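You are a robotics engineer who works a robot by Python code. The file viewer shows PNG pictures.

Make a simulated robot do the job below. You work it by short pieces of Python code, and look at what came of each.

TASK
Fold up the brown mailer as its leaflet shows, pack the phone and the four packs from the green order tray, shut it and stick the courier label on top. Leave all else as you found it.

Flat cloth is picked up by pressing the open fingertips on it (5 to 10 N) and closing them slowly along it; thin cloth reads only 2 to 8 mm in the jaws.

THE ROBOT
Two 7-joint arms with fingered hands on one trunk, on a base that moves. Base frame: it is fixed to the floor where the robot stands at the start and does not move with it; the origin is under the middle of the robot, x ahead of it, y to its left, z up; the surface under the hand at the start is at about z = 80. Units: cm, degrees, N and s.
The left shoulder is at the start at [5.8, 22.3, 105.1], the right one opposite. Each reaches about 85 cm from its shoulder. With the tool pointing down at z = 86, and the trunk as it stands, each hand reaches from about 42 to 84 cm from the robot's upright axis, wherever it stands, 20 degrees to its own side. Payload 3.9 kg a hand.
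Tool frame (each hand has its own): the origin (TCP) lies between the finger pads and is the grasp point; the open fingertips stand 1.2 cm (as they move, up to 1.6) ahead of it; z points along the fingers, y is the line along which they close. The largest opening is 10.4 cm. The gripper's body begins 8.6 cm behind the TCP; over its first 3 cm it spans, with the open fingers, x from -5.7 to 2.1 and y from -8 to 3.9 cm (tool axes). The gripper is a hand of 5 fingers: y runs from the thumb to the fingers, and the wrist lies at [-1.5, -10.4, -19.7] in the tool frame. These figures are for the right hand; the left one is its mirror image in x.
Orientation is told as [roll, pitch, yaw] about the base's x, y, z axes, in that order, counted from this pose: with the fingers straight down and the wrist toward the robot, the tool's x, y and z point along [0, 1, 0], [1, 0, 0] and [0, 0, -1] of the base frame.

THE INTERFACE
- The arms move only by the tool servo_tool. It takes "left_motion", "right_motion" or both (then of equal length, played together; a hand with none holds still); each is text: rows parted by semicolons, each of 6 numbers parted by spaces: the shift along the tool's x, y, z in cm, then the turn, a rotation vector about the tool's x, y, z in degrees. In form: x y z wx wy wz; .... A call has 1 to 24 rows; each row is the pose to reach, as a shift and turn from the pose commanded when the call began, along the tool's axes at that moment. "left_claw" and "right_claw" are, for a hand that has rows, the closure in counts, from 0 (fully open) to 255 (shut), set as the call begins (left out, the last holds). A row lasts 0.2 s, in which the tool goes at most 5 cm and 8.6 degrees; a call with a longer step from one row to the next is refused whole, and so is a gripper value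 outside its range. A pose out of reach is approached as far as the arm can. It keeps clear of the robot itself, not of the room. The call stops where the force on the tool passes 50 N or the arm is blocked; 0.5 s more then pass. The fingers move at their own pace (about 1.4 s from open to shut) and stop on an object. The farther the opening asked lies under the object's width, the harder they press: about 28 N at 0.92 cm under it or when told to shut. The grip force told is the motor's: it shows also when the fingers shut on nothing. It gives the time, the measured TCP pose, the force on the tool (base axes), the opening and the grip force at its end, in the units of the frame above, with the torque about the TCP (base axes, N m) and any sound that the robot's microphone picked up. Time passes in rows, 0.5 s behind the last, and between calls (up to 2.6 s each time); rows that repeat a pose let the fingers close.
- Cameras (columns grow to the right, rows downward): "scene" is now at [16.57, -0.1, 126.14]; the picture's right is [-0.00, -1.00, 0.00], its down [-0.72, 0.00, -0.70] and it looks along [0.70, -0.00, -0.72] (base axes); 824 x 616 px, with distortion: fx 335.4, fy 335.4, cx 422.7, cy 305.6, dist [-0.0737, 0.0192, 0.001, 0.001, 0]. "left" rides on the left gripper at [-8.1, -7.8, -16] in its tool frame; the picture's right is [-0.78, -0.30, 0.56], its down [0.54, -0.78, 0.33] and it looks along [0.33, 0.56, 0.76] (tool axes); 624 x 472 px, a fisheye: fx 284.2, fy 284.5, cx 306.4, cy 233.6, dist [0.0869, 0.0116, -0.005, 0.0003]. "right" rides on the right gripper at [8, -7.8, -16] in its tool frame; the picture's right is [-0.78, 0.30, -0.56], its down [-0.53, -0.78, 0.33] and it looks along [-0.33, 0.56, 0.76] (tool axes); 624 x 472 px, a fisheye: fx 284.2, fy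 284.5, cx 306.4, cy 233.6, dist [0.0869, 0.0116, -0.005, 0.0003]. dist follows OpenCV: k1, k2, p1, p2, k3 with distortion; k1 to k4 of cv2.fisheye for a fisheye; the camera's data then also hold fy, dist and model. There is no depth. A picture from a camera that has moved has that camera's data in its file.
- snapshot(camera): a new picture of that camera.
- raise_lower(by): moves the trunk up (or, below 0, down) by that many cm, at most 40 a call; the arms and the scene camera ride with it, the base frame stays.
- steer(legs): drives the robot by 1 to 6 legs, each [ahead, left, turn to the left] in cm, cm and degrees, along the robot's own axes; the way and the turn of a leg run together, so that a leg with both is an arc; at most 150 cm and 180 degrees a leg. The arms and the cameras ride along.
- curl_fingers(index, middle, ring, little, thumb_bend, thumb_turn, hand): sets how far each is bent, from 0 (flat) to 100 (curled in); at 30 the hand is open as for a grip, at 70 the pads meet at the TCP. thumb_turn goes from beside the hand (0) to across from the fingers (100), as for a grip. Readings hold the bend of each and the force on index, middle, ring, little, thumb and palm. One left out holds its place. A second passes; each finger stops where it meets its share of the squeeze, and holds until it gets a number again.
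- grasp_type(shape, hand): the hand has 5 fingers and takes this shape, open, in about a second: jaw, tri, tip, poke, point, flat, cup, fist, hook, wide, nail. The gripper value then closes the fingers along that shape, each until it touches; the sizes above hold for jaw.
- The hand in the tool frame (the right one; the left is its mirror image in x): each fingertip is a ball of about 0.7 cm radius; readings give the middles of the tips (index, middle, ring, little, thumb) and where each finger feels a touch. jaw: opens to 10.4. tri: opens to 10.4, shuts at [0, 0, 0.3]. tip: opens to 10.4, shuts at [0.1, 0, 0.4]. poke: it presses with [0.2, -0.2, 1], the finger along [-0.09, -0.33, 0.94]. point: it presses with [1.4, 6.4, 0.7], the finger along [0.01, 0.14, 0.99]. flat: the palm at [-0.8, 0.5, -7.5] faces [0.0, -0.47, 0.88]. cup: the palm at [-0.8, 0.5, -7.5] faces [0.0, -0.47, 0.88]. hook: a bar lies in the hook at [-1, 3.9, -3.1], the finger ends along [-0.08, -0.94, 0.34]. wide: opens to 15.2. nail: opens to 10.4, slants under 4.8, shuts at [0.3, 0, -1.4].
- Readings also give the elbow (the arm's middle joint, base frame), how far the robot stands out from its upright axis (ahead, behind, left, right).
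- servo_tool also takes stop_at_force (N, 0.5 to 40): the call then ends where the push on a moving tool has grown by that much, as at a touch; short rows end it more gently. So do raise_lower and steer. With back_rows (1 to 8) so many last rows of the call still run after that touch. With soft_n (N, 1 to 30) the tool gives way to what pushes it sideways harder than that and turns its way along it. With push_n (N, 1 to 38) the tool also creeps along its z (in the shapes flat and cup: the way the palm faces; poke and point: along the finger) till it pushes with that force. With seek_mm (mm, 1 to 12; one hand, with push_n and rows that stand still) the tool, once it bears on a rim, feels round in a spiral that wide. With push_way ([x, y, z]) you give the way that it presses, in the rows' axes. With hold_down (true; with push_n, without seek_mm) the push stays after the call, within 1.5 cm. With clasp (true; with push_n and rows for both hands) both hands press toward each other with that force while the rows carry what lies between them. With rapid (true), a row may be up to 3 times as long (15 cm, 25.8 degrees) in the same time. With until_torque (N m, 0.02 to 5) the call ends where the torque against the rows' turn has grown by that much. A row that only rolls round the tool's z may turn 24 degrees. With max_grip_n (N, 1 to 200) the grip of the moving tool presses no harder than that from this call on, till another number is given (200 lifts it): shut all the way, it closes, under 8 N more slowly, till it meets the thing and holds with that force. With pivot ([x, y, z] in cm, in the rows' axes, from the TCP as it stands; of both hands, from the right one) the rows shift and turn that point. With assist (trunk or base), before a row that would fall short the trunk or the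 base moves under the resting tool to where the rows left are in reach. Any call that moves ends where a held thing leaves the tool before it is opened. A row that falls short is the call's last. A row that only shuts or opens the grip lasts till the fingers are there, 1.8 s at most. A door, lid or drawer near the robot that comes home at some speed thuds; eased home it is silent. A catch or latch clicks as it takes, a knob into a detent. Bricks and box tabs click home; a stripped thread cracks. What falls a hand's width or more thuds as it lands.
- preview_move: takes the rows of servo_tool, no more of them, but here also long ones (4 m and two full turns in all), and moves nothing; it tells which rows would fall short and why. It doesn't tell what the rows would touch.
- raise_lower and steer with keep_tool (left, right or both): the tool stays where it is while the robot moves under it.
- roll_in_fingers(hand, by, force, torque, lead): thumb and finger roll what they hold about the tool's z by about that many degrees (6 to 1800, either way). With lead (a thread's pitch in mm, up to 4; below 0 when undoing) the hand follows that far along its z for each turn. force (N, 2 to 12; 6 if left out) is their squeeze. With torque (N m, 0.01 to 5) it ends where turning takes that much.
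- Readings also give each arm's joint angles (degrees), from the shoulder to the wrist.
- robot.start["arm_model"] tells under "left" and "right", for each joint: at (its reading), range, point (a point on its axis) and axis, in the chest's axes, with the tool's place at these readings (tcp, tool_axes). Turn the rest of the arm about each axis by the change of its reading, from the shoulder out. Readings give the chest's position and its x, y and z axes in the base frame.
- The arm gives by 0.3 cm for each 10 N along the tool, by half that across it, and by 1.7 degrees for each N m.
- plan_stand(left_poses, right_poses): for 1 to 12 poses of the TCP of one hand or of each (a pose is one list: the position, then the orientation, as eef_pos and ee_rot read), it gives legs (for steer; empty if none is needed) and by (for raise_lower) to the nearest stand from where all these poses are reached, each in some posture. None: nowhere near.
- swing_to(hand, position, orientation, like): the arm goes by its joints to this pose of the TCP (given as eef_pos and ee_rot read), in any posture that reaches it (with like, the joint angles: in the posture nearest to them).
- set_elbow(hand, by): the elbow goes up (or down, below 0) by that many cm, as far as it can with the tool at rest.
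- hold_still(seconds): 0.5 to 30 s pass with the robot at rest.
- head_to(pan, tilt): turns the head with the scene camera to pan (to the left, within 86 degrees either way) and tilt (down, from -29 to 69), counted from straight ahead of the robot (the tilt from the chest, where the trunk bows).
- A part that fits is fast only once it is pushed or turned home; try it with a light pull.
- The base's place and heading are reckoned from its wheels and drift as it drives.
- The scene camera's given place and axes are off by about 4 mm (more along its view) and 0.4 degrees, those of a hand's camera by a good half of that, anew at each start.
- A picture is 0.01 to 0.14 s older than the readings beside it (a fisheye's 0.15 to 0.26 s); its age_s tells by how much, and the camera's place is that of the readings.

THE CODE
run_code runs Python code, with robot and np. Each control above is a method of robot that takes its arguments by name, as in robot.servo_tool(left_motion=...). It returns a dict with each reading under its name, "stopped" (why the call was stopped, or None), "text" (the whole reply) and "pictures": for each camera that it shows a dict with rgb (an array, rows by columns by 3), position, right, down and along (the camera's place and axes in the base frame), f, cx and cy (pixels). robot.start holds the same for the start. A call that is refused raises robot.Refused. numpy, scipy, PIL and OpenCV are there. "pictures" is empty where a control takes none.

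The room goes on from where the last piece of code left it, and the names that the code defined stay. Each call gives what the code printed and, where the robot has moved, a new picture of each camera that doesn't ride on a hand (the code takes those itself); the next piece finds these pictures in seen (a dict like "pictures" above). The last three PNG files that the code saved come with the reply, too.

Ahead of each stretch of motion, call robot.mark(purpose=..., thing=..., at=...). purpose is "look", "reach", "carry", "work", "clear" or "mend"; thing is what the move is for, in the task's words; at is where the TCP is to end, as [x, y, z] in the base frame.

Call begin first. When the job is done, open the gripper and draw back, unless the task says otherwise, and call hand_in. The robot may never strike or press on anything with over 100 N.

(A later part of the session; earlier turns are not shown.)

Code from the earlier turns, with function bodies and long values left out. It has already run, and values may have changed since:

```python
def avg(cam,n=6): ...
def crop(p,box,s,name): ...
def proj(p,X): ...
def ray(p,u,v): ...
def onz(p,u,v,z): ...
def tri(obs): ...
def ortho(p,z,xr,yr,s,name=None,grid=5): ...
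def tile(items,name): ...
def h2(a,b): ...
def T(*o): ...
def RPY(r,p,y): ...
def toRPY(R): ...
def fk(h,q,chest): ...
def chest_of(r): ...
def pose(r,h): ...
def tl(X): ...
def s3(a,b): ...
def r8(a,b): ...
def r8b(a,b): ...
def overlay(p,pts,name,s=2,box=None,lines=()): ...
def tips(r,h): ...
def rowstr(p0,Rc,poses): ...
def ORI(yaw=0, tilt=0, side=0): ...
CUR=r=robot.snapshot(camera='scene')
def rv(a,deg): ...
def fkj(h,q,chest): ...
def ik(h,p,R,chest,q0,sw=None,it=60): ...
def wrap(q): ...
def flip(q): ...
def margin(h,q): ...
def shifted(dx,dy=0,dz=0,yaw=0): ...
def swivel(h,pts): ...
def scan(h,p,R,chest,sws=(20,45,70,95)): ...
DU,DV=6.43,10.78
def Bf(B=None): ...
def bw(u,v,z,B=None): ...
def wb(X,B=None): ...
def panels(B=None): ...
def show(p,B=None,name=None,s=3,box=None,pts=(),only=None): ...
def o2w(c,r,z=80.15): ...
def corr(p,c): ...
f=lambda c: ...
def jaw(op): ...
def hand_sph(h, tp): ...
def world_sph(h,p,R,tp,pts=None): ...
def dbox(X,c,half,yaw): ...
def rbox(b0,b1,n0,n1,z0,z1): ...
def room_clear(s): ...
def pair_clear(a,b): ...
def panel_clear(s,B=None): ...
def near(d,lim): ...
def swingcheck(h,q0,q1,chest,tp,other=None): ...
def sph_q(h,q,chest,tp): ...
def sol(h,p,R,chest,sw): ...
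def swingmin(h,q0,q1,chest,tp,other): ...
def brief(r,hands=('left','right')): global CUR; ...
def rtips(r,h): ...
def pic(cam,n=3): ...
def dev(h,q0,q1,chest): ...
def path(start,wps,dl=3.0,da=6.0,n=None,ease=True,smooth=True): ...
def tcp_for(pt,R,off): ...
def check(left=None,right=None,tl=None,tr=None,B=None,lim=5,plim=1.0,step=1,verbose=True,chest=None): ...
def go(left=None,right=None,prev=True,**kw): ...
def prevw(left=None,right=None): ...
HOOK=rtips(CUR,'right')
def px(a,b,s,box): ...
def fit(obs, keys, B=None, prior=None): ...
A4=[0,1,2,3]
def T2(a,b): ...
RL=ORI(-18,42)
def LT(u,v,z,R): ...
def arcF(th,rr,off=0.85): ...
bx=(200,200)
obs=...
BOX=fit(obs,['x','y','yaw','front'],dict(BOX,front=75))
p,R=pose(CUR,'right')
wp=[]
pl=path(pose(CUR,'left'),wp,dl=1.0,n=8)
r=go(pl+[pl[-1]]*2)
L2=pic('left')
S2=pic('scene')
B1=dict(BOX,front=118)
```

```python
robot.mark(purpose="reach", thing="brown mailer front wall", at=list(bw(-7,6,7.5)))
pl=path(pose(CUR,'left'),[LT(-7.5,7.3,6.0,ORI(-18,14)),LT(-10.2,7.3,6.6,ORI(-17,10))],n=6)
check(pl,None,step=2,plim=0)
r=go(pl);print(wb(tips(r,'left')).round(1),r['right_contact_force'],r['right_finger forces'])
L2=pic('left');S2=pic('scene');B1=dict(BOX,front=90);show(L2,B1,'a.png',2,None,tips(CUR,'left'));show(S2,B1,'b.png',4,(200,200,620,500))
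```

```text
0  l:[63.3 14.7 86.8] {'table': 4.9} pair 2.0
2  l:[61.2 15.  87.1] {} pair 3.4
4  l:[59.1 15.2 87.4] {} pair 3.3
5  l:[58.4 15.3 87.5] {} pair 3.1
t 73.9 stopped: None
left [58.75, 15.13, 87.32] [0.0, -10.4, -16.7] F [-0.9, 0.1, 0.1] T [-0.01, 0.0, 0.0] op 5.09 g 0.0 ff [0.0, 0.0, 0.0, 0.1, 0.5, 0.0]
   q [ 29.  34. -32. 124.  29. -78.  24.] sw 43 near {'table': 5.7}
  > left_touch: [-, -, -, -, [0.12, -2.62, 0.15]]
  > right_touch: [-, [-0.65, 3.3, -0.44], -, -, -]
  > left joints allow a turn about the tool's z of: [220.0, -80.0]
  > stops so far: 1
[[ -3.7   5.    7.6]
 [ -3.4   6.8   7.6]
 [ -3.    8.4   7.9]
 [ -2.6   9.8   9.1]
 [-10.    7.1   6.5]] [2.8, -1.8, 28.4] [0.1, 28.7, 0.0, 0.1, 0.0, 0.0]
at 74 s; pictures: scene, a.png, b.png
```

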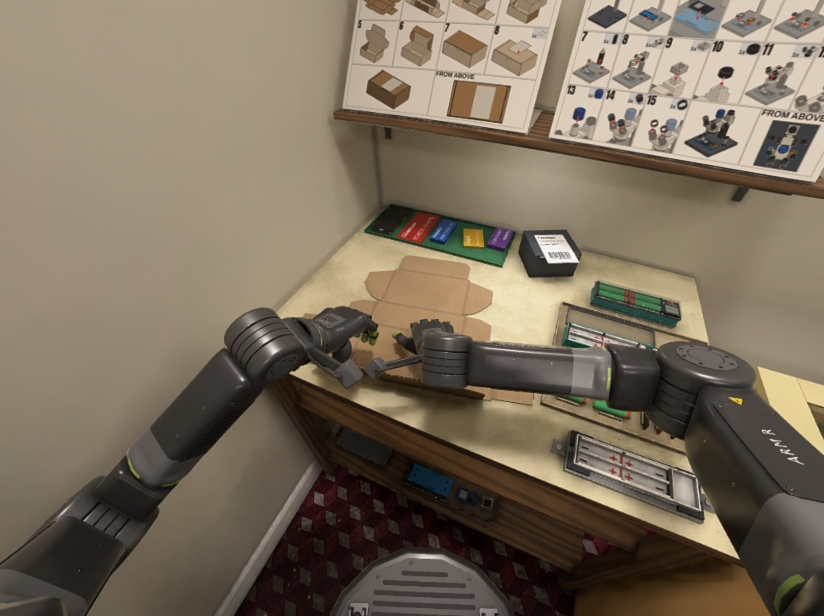

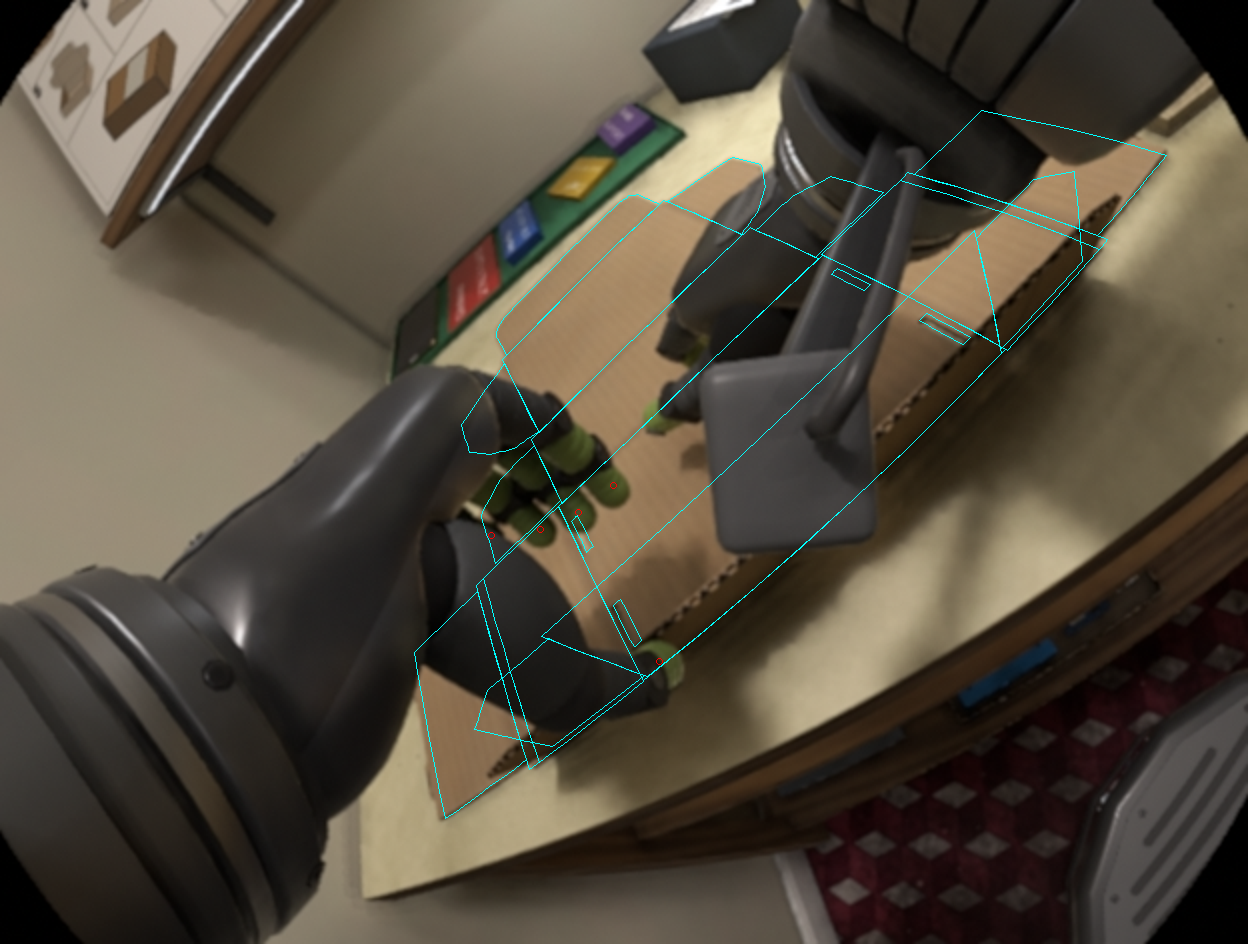

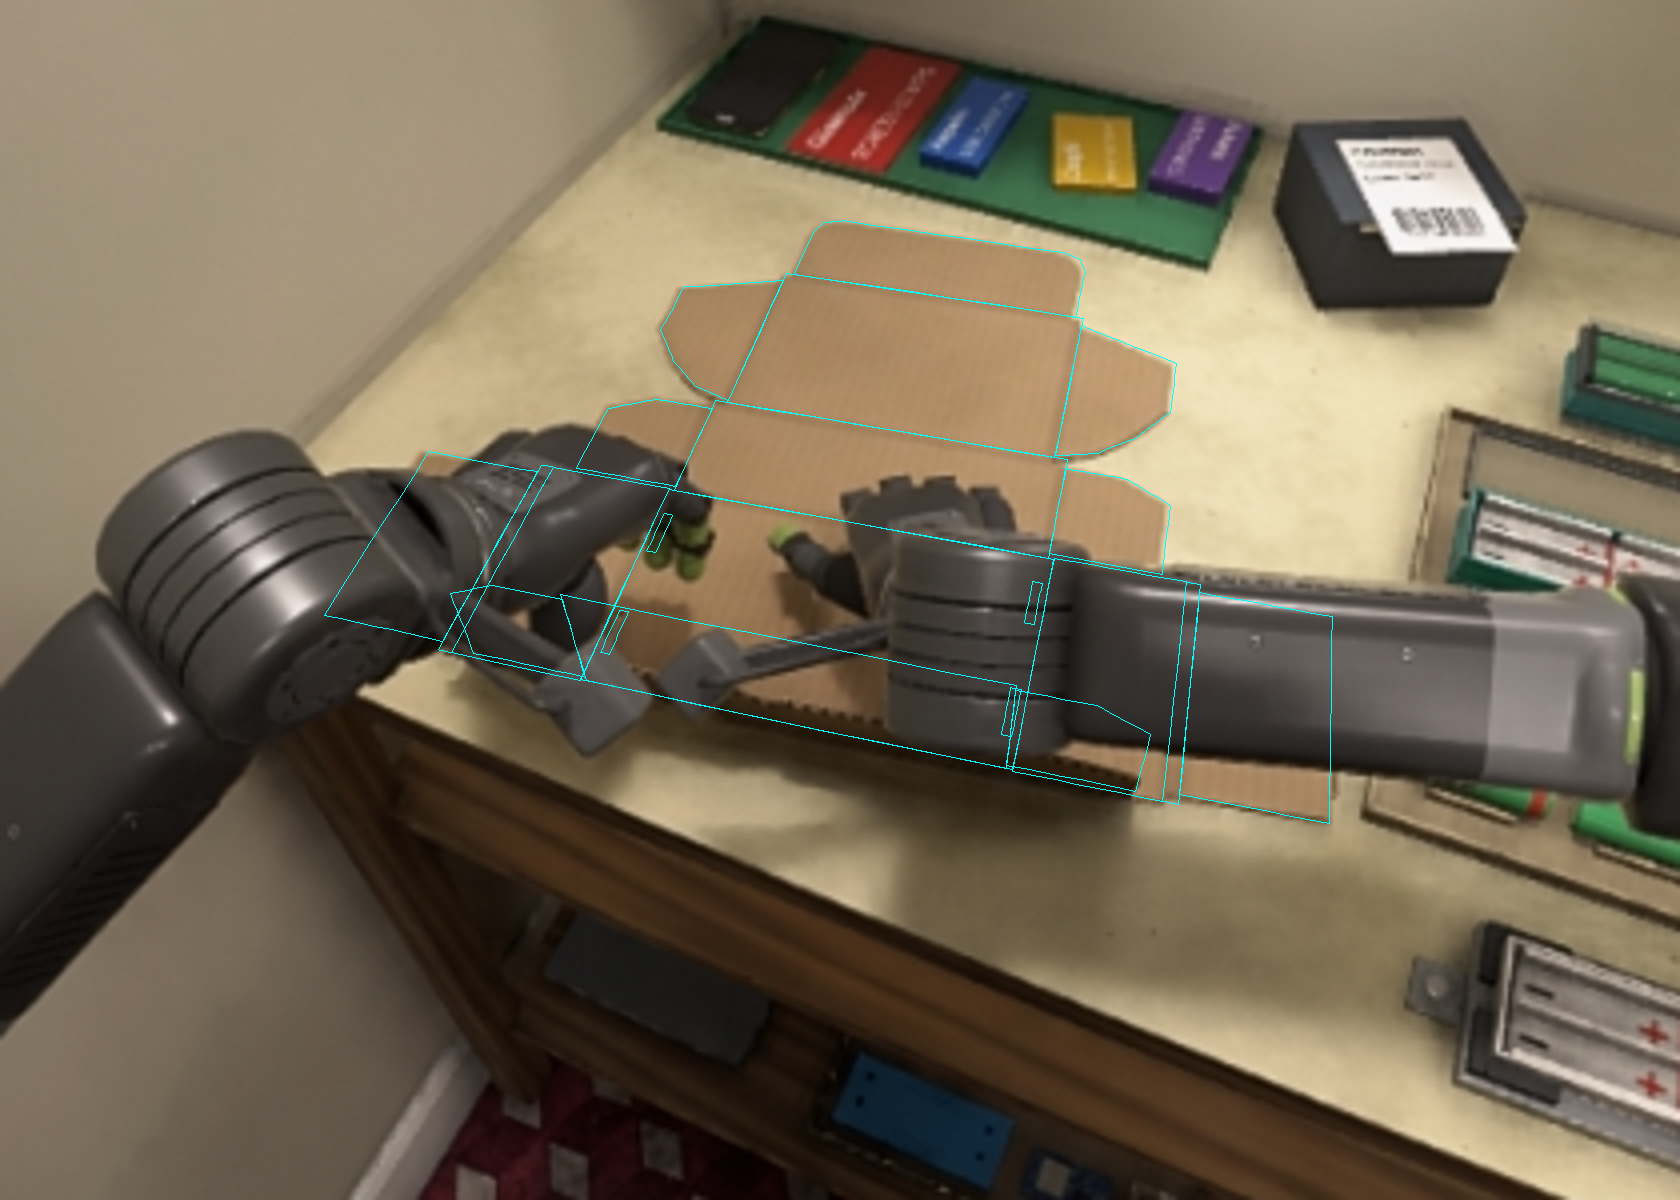

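```python
robot.mark(purpose="work", thing="brown mailer front wall", at=list(bw(1,7,4.5)))
p,R=pose(CUR,'right');Rr_=ORI(20,4,-3)
pr_=path((p,R),[(p+[1,0,1.6],Rr_),(tcp_for(bw(8.5,-4,2.4),Rr_,HOOK[1]),Rr_),(tcp_for(bw(10,-4,1.5),Rr_,HOOK[1]),Rr_)],n=6)
r=go(None,pr_)
p,R=pose(CUR,'right')
r=go(None,[(p,R)]*9,push_n=26,push_way=list(R.T@[0,0,-1]),hold_down=True);print(wb(tips(r,'right')).round(1))
wp=[]
for th,rr,tlt,v in [(65,5.6,14,7.0),(80,5.5,18,6.8),(95,5.4,20,6.7),(110,5.4,20,6.6),(125,5.4,20,6.6),(140,5.4,20,6.6),(152,5.4,20,6.6)]:
    u,z=arcF(th,rr);wp.append(LT(u,v,z,ORI(-20,tlt)))
pl=path(pose(CUR,'left'),wp,dl=1.0,n=12)
check(pl,None,step=2,plim=0)
```

```text
t 75.6 stopped: None
right [70.22, 3.76, 79.49] [-3.0, -3.1, 20.7] F [-8.7, -0.9, 22.2] T [0.08, -0.75, 0.05] op 3.89 g 0.0 ff [0.0, 22.0, 0.0, 0.1, 0.1, 0.0]
   q [ 72.  18. -90.  86.  32. -65.  66.] sw 81 near {'table': 0.5}
  > right_touch: [-, [-0.74, 2.98, -0.65], -, -, -]
  > right joints allow a turn about the tool's z of: [50.0, -100.0]
  > stops so far: 1
t 77.7 stopped: None
right [70.15, 3.68, 79.29] [-2.9, -3.3, 20.4] F [-10.1, -2.9, 25.7] T [0.16, -0.92, 0.0] op 3.89 g 0.1 ff [0.0, 26.2, 0.0, 0.1, 0.0, 0.0]
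   q [ 72.  18. -90.  86.  32. -65.  66.] sw 81 near {'table': 0.2}
  > left_mean force: [0.04, -0.01, 0.12]
  > right_mean force: [-10.61, -1.61, 25.44]
  > right_touch: [-, [-0.55, 3.06, -0.75], -, -, -]
  > right joints allow a turn about the tool's z of: [50.0, -100.0]
  > stops so far: 1
[[ 7.9 -2.2  1.1]
 [ 8.6 -3.9  0.9]
 [ 9.3 -5.7  1.1]
 [ 8.8 -7.6  2.6]
 [ 7.4  2.2  3.4]]
0  l:[58.8 15.  86.5] {'table': 4.8} pair 1.2
2  l:[59.2 14.7 86.1] {'table': 4.2} pair 1.1
4  l:[61.1 14.4 87. ] {'table': 4.9} pair 1.1
6  l:[63.2 14.2 86.9] {'table': 4.7} pair 1.7
8  l:[64.9 14.  86.1] {'table': 4.0} pair 2.0
10  l:[65.9 14.  85.3] {'table': 3.1} pair 2.4
11  l:[66.3 14.  84.8] {'table': 2.7} pair 2.5
at 78 s; pictures: scene
```

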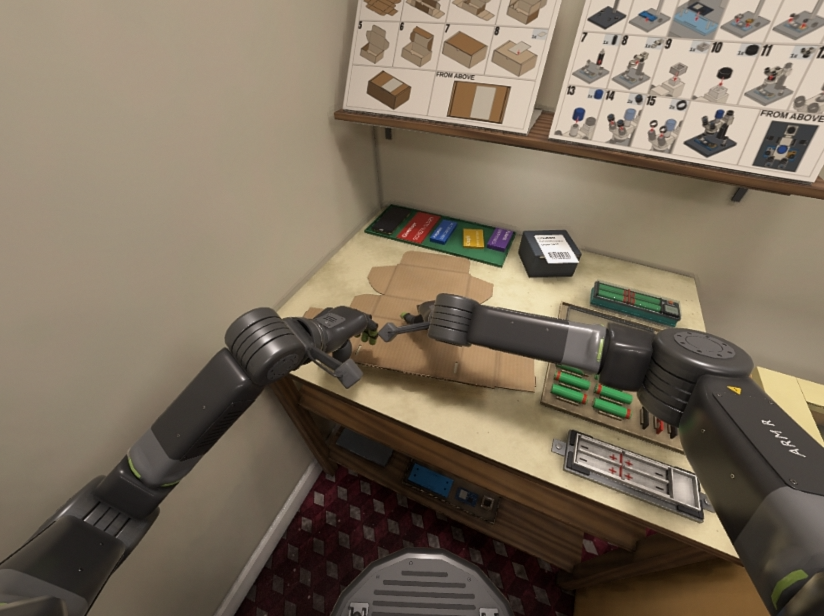

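```python
L2=pic('left');S2=pic('scene');R2=pic('right');B1=dict(BOX,front=58,x=BOX['x']+1.5);show(L2,B1,'a.png',2,None,tips(CUR,'left'));show(S2,B1,'b.png',4,(200,200,620,500));show(R2,B1,'c.png',2)
```

```text
at 78 s; pictures: a.png, b.png, c.png
```

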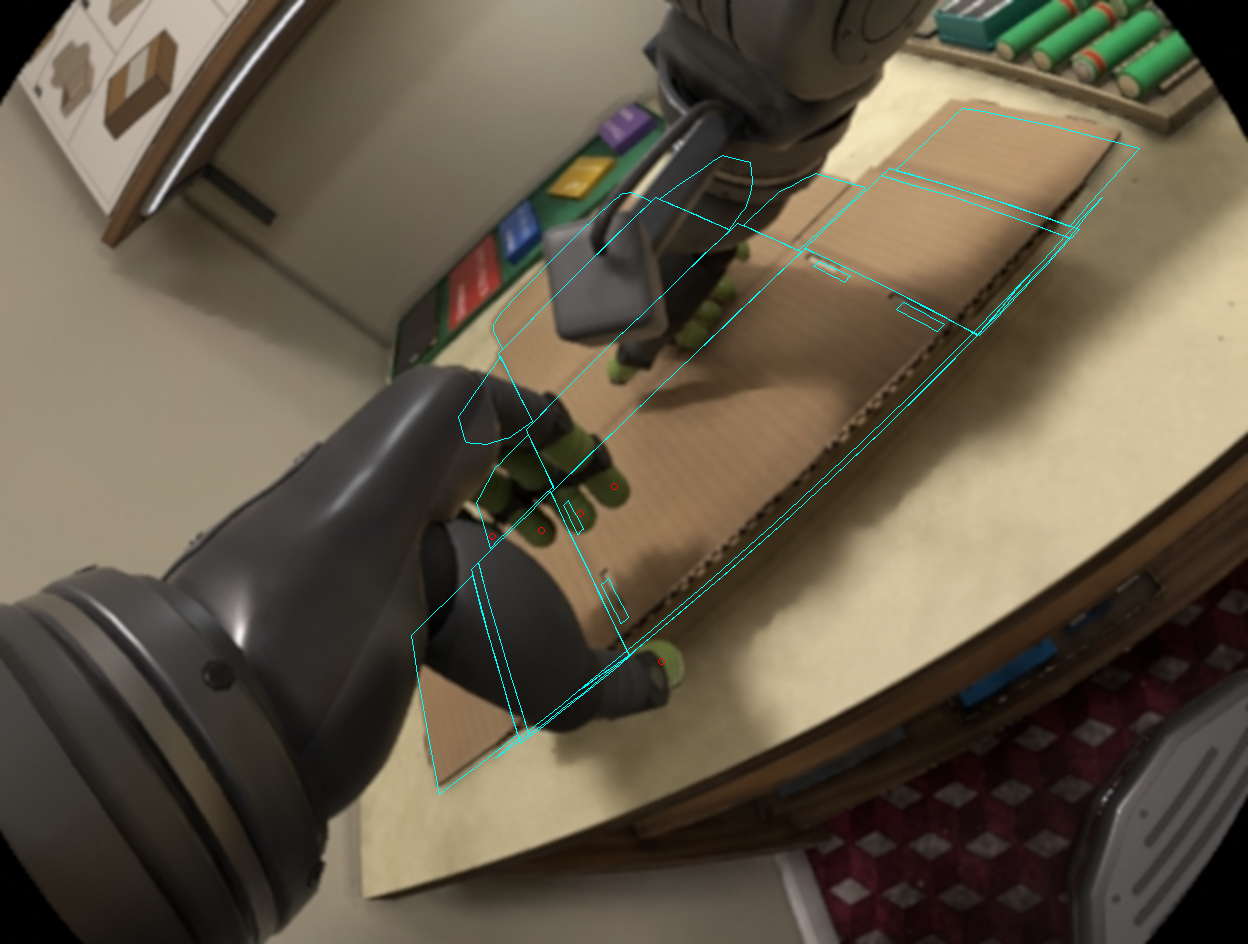

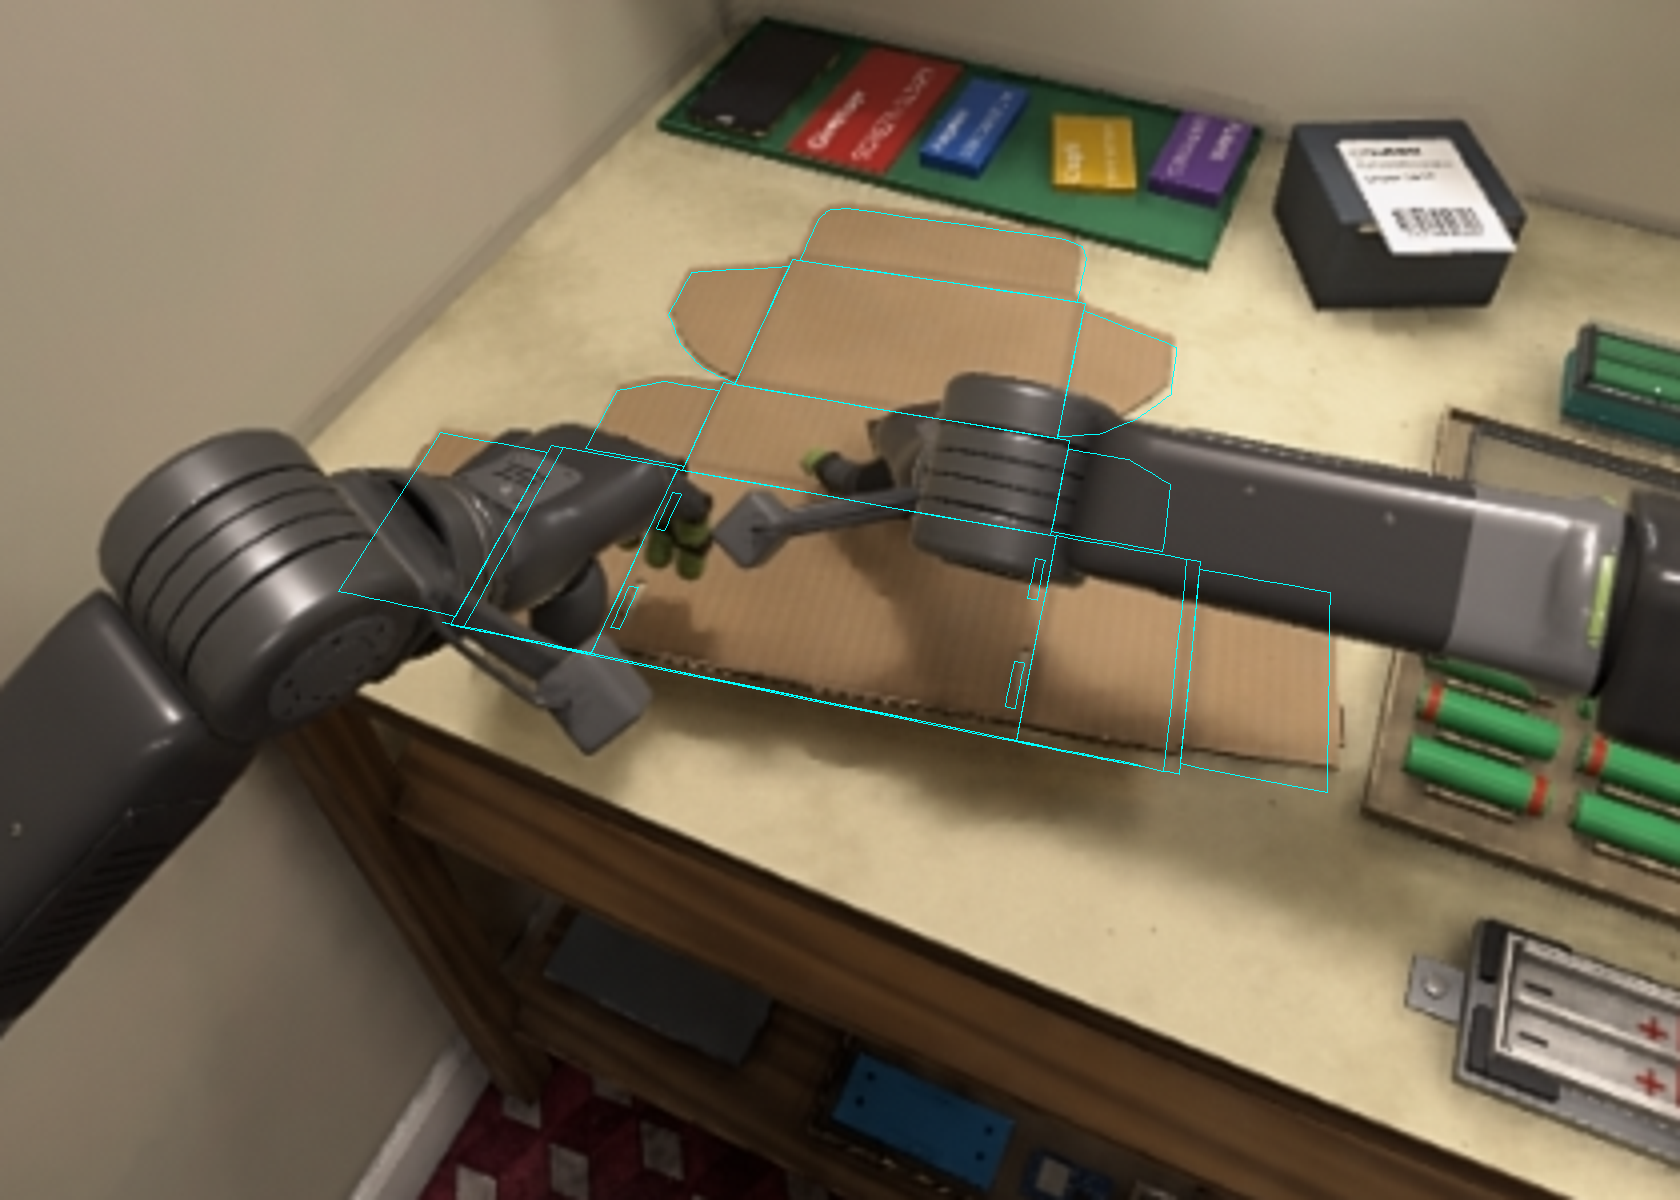

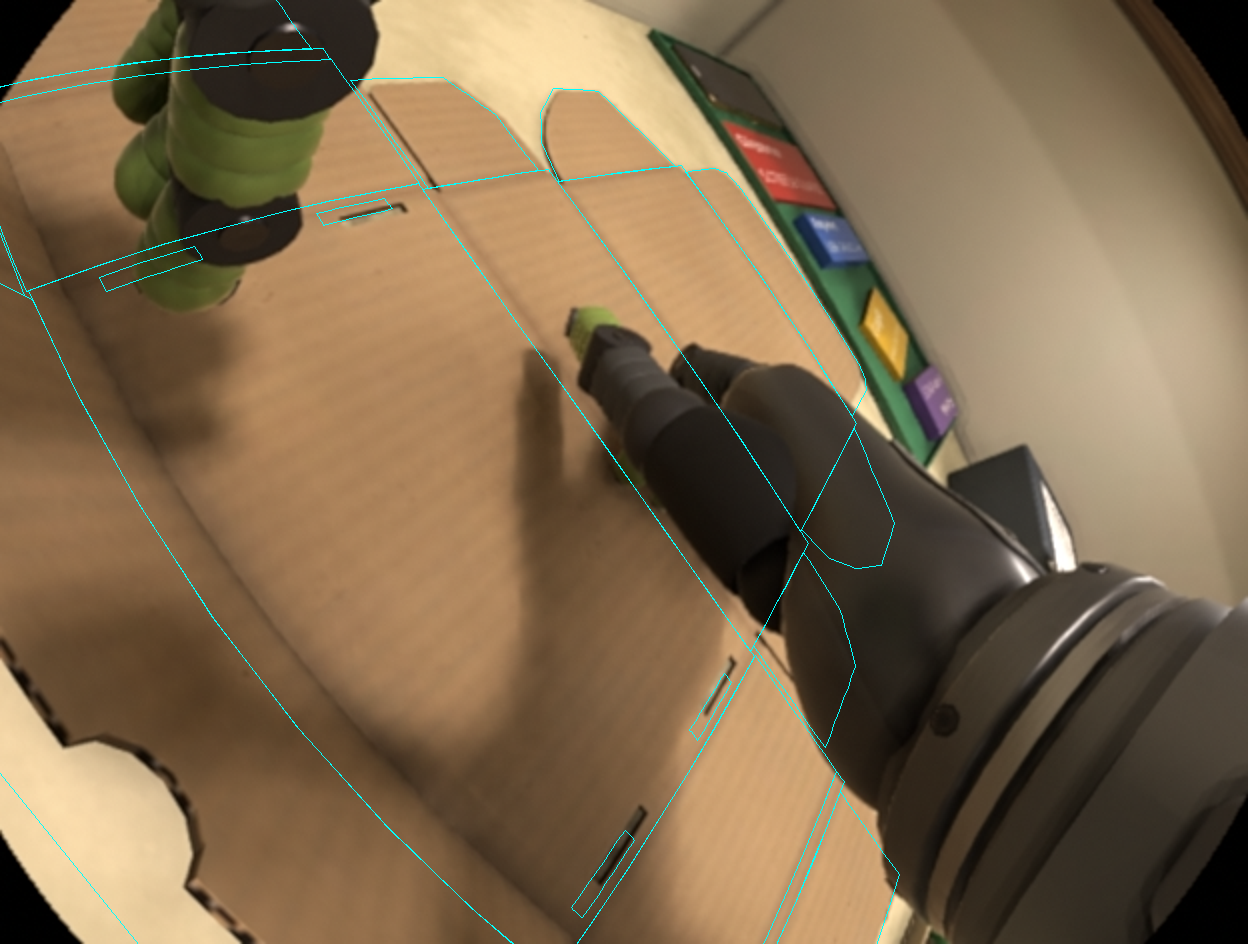

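```python
obs=[(S2,px(a,b,4,bx),k,i) for a,b,k,i in [(688,268,'wingL',4),(1175,338,'wingR',4),(1337,769,'iR',3),(437,432,'iL',2)]]
obs+=[(L2,px(a,b,2,(0,0)),k,i) for a,b,k,i in [(953,100,'iR',2),(1119,133,'iR',3),(438,785,'iL',3)]]
obs+=[(R2,px(a,b,2,(0,0)),k,i) for a,b,k,i in [(621,846,'slotR-1',A4),(719,686,'slotR1',A4),(373,212,'slotL1',A4)]]
BOX=fit(obs,['x','y','yaw'],B1);print(wb(tips(CUR,'right')).round(1))
wp=[]
for th,rr,tlt,v in [(62,5.7,14,7.0),(80,5.5,18,6.8),(95,5.4,20,6.7),(110,5.4,20,6.6),(125,5.4,20,6.6),(140,5.4,20,6.6),(152,5.4,20,6.6)]:
    u,z=arcF(th,rr);wp.append(LT(u,v,z,ORI(-22,tlt)))
pl=path(pose(CUR,'left'),wp,dl=1.0,n=13)
check(pl,None,step=2,plim=0)
```

```text
{'x': 67.41, 'y': 8.2, 'yaw': -2.73} res [[0.6, -0.3], [-0.2, -0.5], [-1.4, 0.6], [1.7, -1.0], [-2.4, 2.9], [0.8, 3.9], [1.1, 0.7], [2.1, 1.7], [2.4, 0.5], [-0.5, -1.9]]
[[ 5.5 -2.3  1.1]
 [ 6.3 -4.   0.9]
 [ 6.9 -5.8  1.1]
 [ 6.4 -7.7  2.6]
 [ 5.1  2.1  3.4]]
0  l:[59.2 15.  86.7] {} pair 1.1
2  l:[60.3 14.5 85.9] {'table': 4.2} pair 1.1
4  l:[61.9 14.2 86.5] {'table': 4.5} pair 1.3
6  l:[64.1 14.  87. ] {'table': 4.9} pair 1.9
8  l:[66.2 13.8 86.6] {'table': 4.4} pair 2.6
10  l:[67.6 13.7 85.7] {'table': 3.6} pair 2.6
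12  l:[68.4 13.7 84.8] {'table': 2.7} pair 1.6
at 78 s; pictures: none, as the robot has not moved
```

```python
r=go(pl+[pl[-1]]*3);print(wb(tips(r,'left')).round(1),r['right_contact_force'],r['right_finger forces'])
L2=pic('left');S2=pic('scene');B1=dict(BOX,front=150);show(L2,B1,'a.png',2,None,tips(CUR,'left'));show(S2,B1,'b.png',4,(200,200,620,500))
```

```text
t 81.4 stopped: None
left [68.12, 13.8, 85.53] [-0.3, -19.4, -22.1] F [-12.6, 3.7, 10.6] T [0.25, 0.58, 0.11] op 5.17 g 0.1 ff [0.1, 0.0, 0.0, 0.1, 16.2, 0.1]
   q [ 34.  28. -34. 104.  32. -57.  12.] sw 41 near {'table': 3.3}
  > left_mean force: [-10.26, 3.53, 12.59]
  > left_touch: [-, -, -, -, [0.62, -3.88, 1.04]]
  > right_mean force: [-4.86, -1.26, 25.59]
  > right_touch: [-, [-0.64, 3.13, -0.82], -, -, -]
  > left joints allow a turn about the tool's z of: [190.0, -100.0]
  > stops so far: 1
[[ 3.3  4.   6.3]
 [ 3.8  5.7  6.3]
 [ 4.4  7.3  6.6]
 [ 4.6  8.7  7.8]
 [-2.7  6.7  4. ]] [-3.9, -1.3, 26.6] [0.0, 25.9, 0.1, 0.0, 0.1, 0.0]
at 81 s; pictures: scene, a.png, b.png
```

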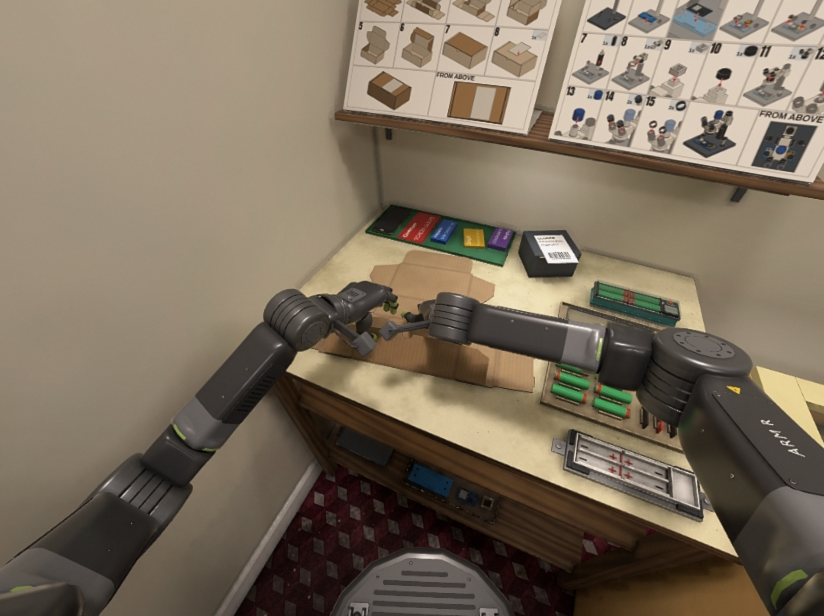

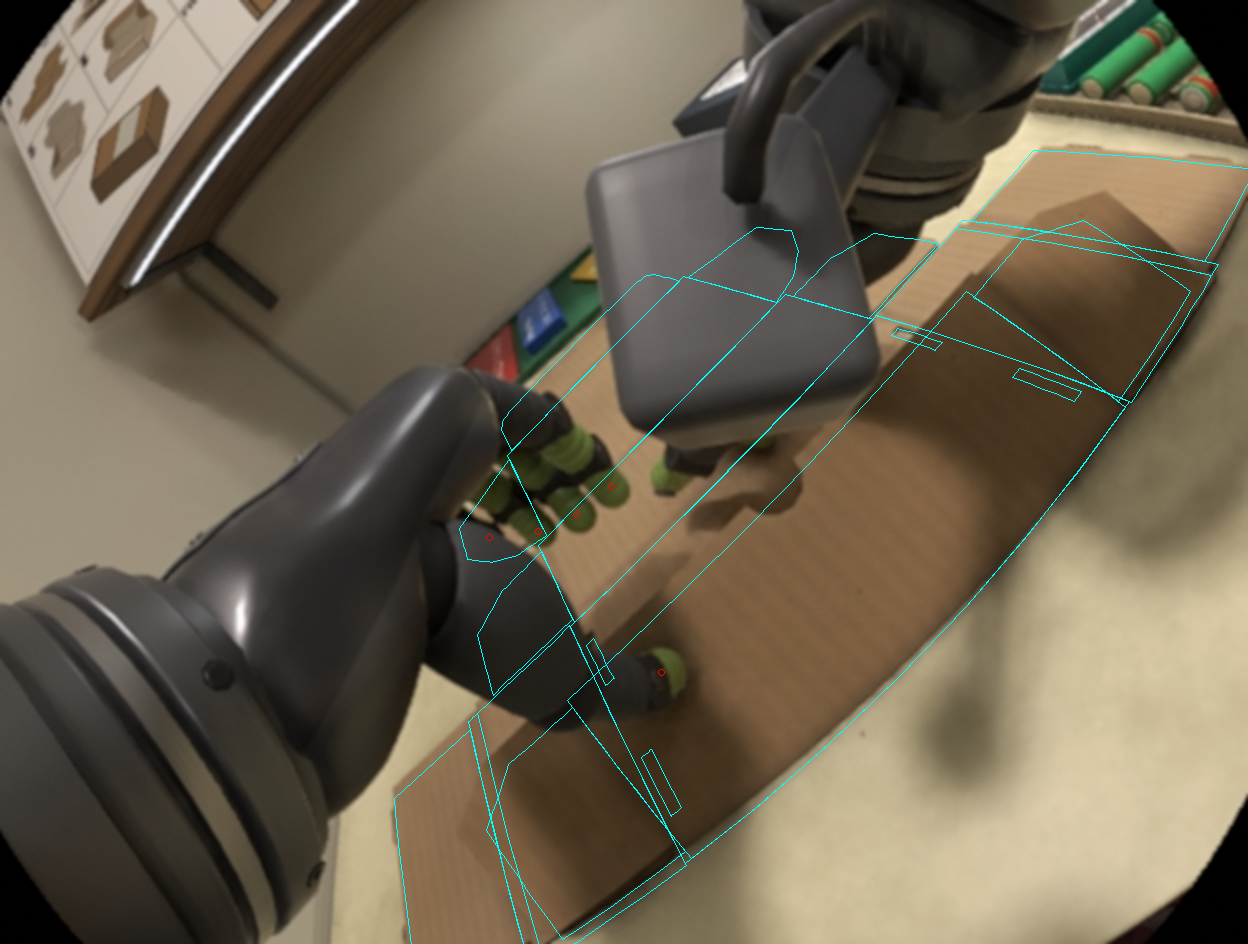

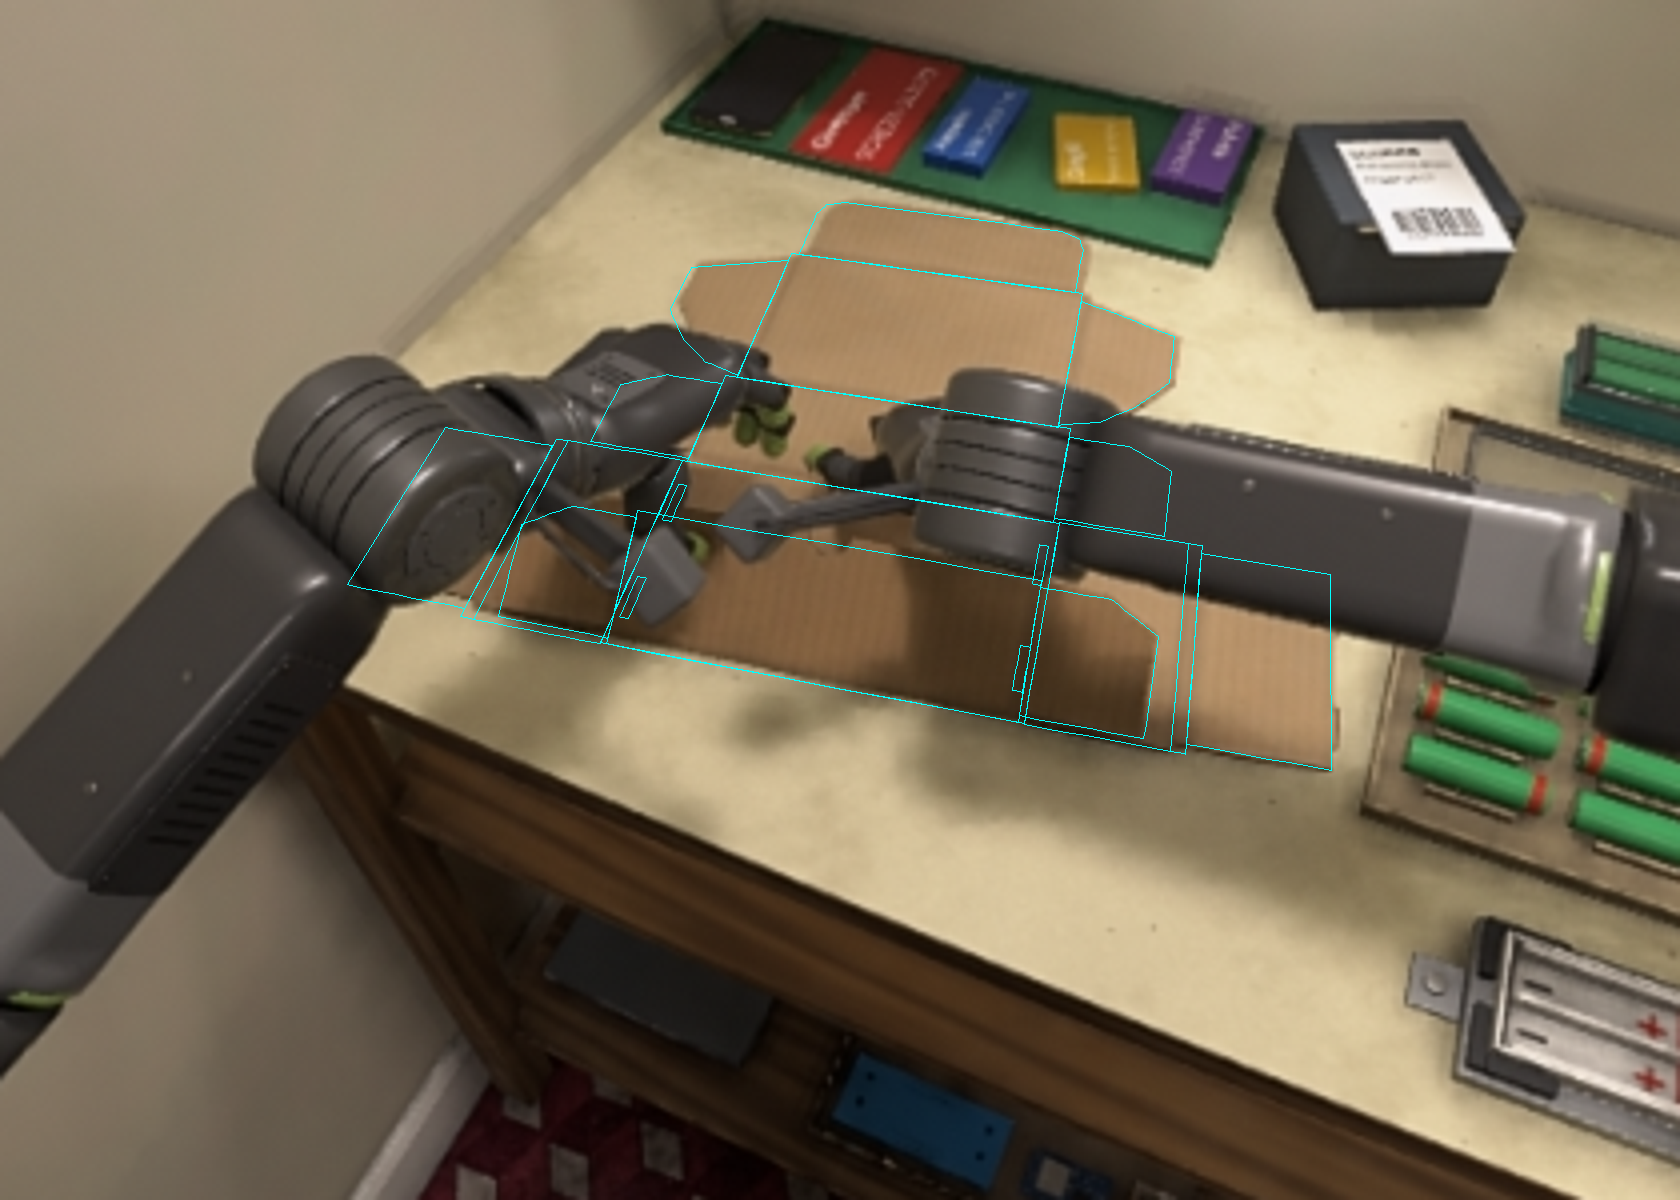

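```python
obs=[(L2,px(a,b,2,(0,0)),k,i) for a,b,k,i in [(1105,191,'efR',2),(1040,210,'efR',3),(974,271,'front',3),(459,832,'efL',2),(392,800,'iL',2)]]
fit(obs,['x','front'],B1)
robot.mark(purpose="reach", thing="brown mailer front wall", at=list(bw(-6.5,6,7)))
wp=[]
for th,rr,tlt,v in [(125,5.5,18,6.6),(105,5.5,15,6.6),(85,5.6,12,6.6),(66,5.8,10,6.6)]:
    u,z=arcF(th,rr);wp.append(LT(u,v,z+0.4,ORI(-20,tlt)))
pl=path(pose(CUR,'left'),wp,dl=1.0,n=9)
check(pl,None,step=4,plim=0)
r=go(pl);print(wb(tips(r,'left')).round(1),r['right_contact_force'])
L2=pic('left');S2=pic('scene');R2=pic('right');B1=dict(BOX,front=85);show(L2,B1,'a.png',2,None,tips(CUR,'left'));show(S2,B1,'b.png',4,(200,200,620,500));show(R2,B1,'c.png',2)
```

```text
{'x': 67.59, 'front': 133.05} res [[-4.6, 3.0], [-1.6, -0.1], [2.3, -4.1], [3.4, 4.9], [1.0, -1.9]]
0  l:[67.7 13.8 86. ] {'table': 3.8} pair 2.8
4  l:[64.3 14.  87.2] {} pair 1.8
8  l:[61.1 14.1 86.4] {'table': 4.7} pair 0.8
t 83.7 stopped: None
left [61.37, 13.9, 85.48] [0.2, -10.7, -19.9] F [1.0, 0.1, -0.8] T [0.01, 0.0, 0.01] op 5.03 g 0.1 ff [0.0, 0.1, 0.0, 0.1, 0.0, 0.0]
   q [ 31.  31. -34. 117.  30. -73.  19.] sw 42 near {'table': 3.9}
  > right_touch: [-, [-0.55, 3.06, -0.67], -, -, -]
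  > left joints allow a turn about the tool's z of: [210.0, -90.0]
  > stops so far: 1
[[-3.3  3.8  5.7]
 [-2.9  5.5  5.7]
 [-2.3  7.2  6. ]
 [-1.9  8.6  7.3]
 [-9.4  6.4  4.6]] [-4.1, -0.5, 26.3]
at 84 s; pictures: scene, a.png, b.png, c.png
```

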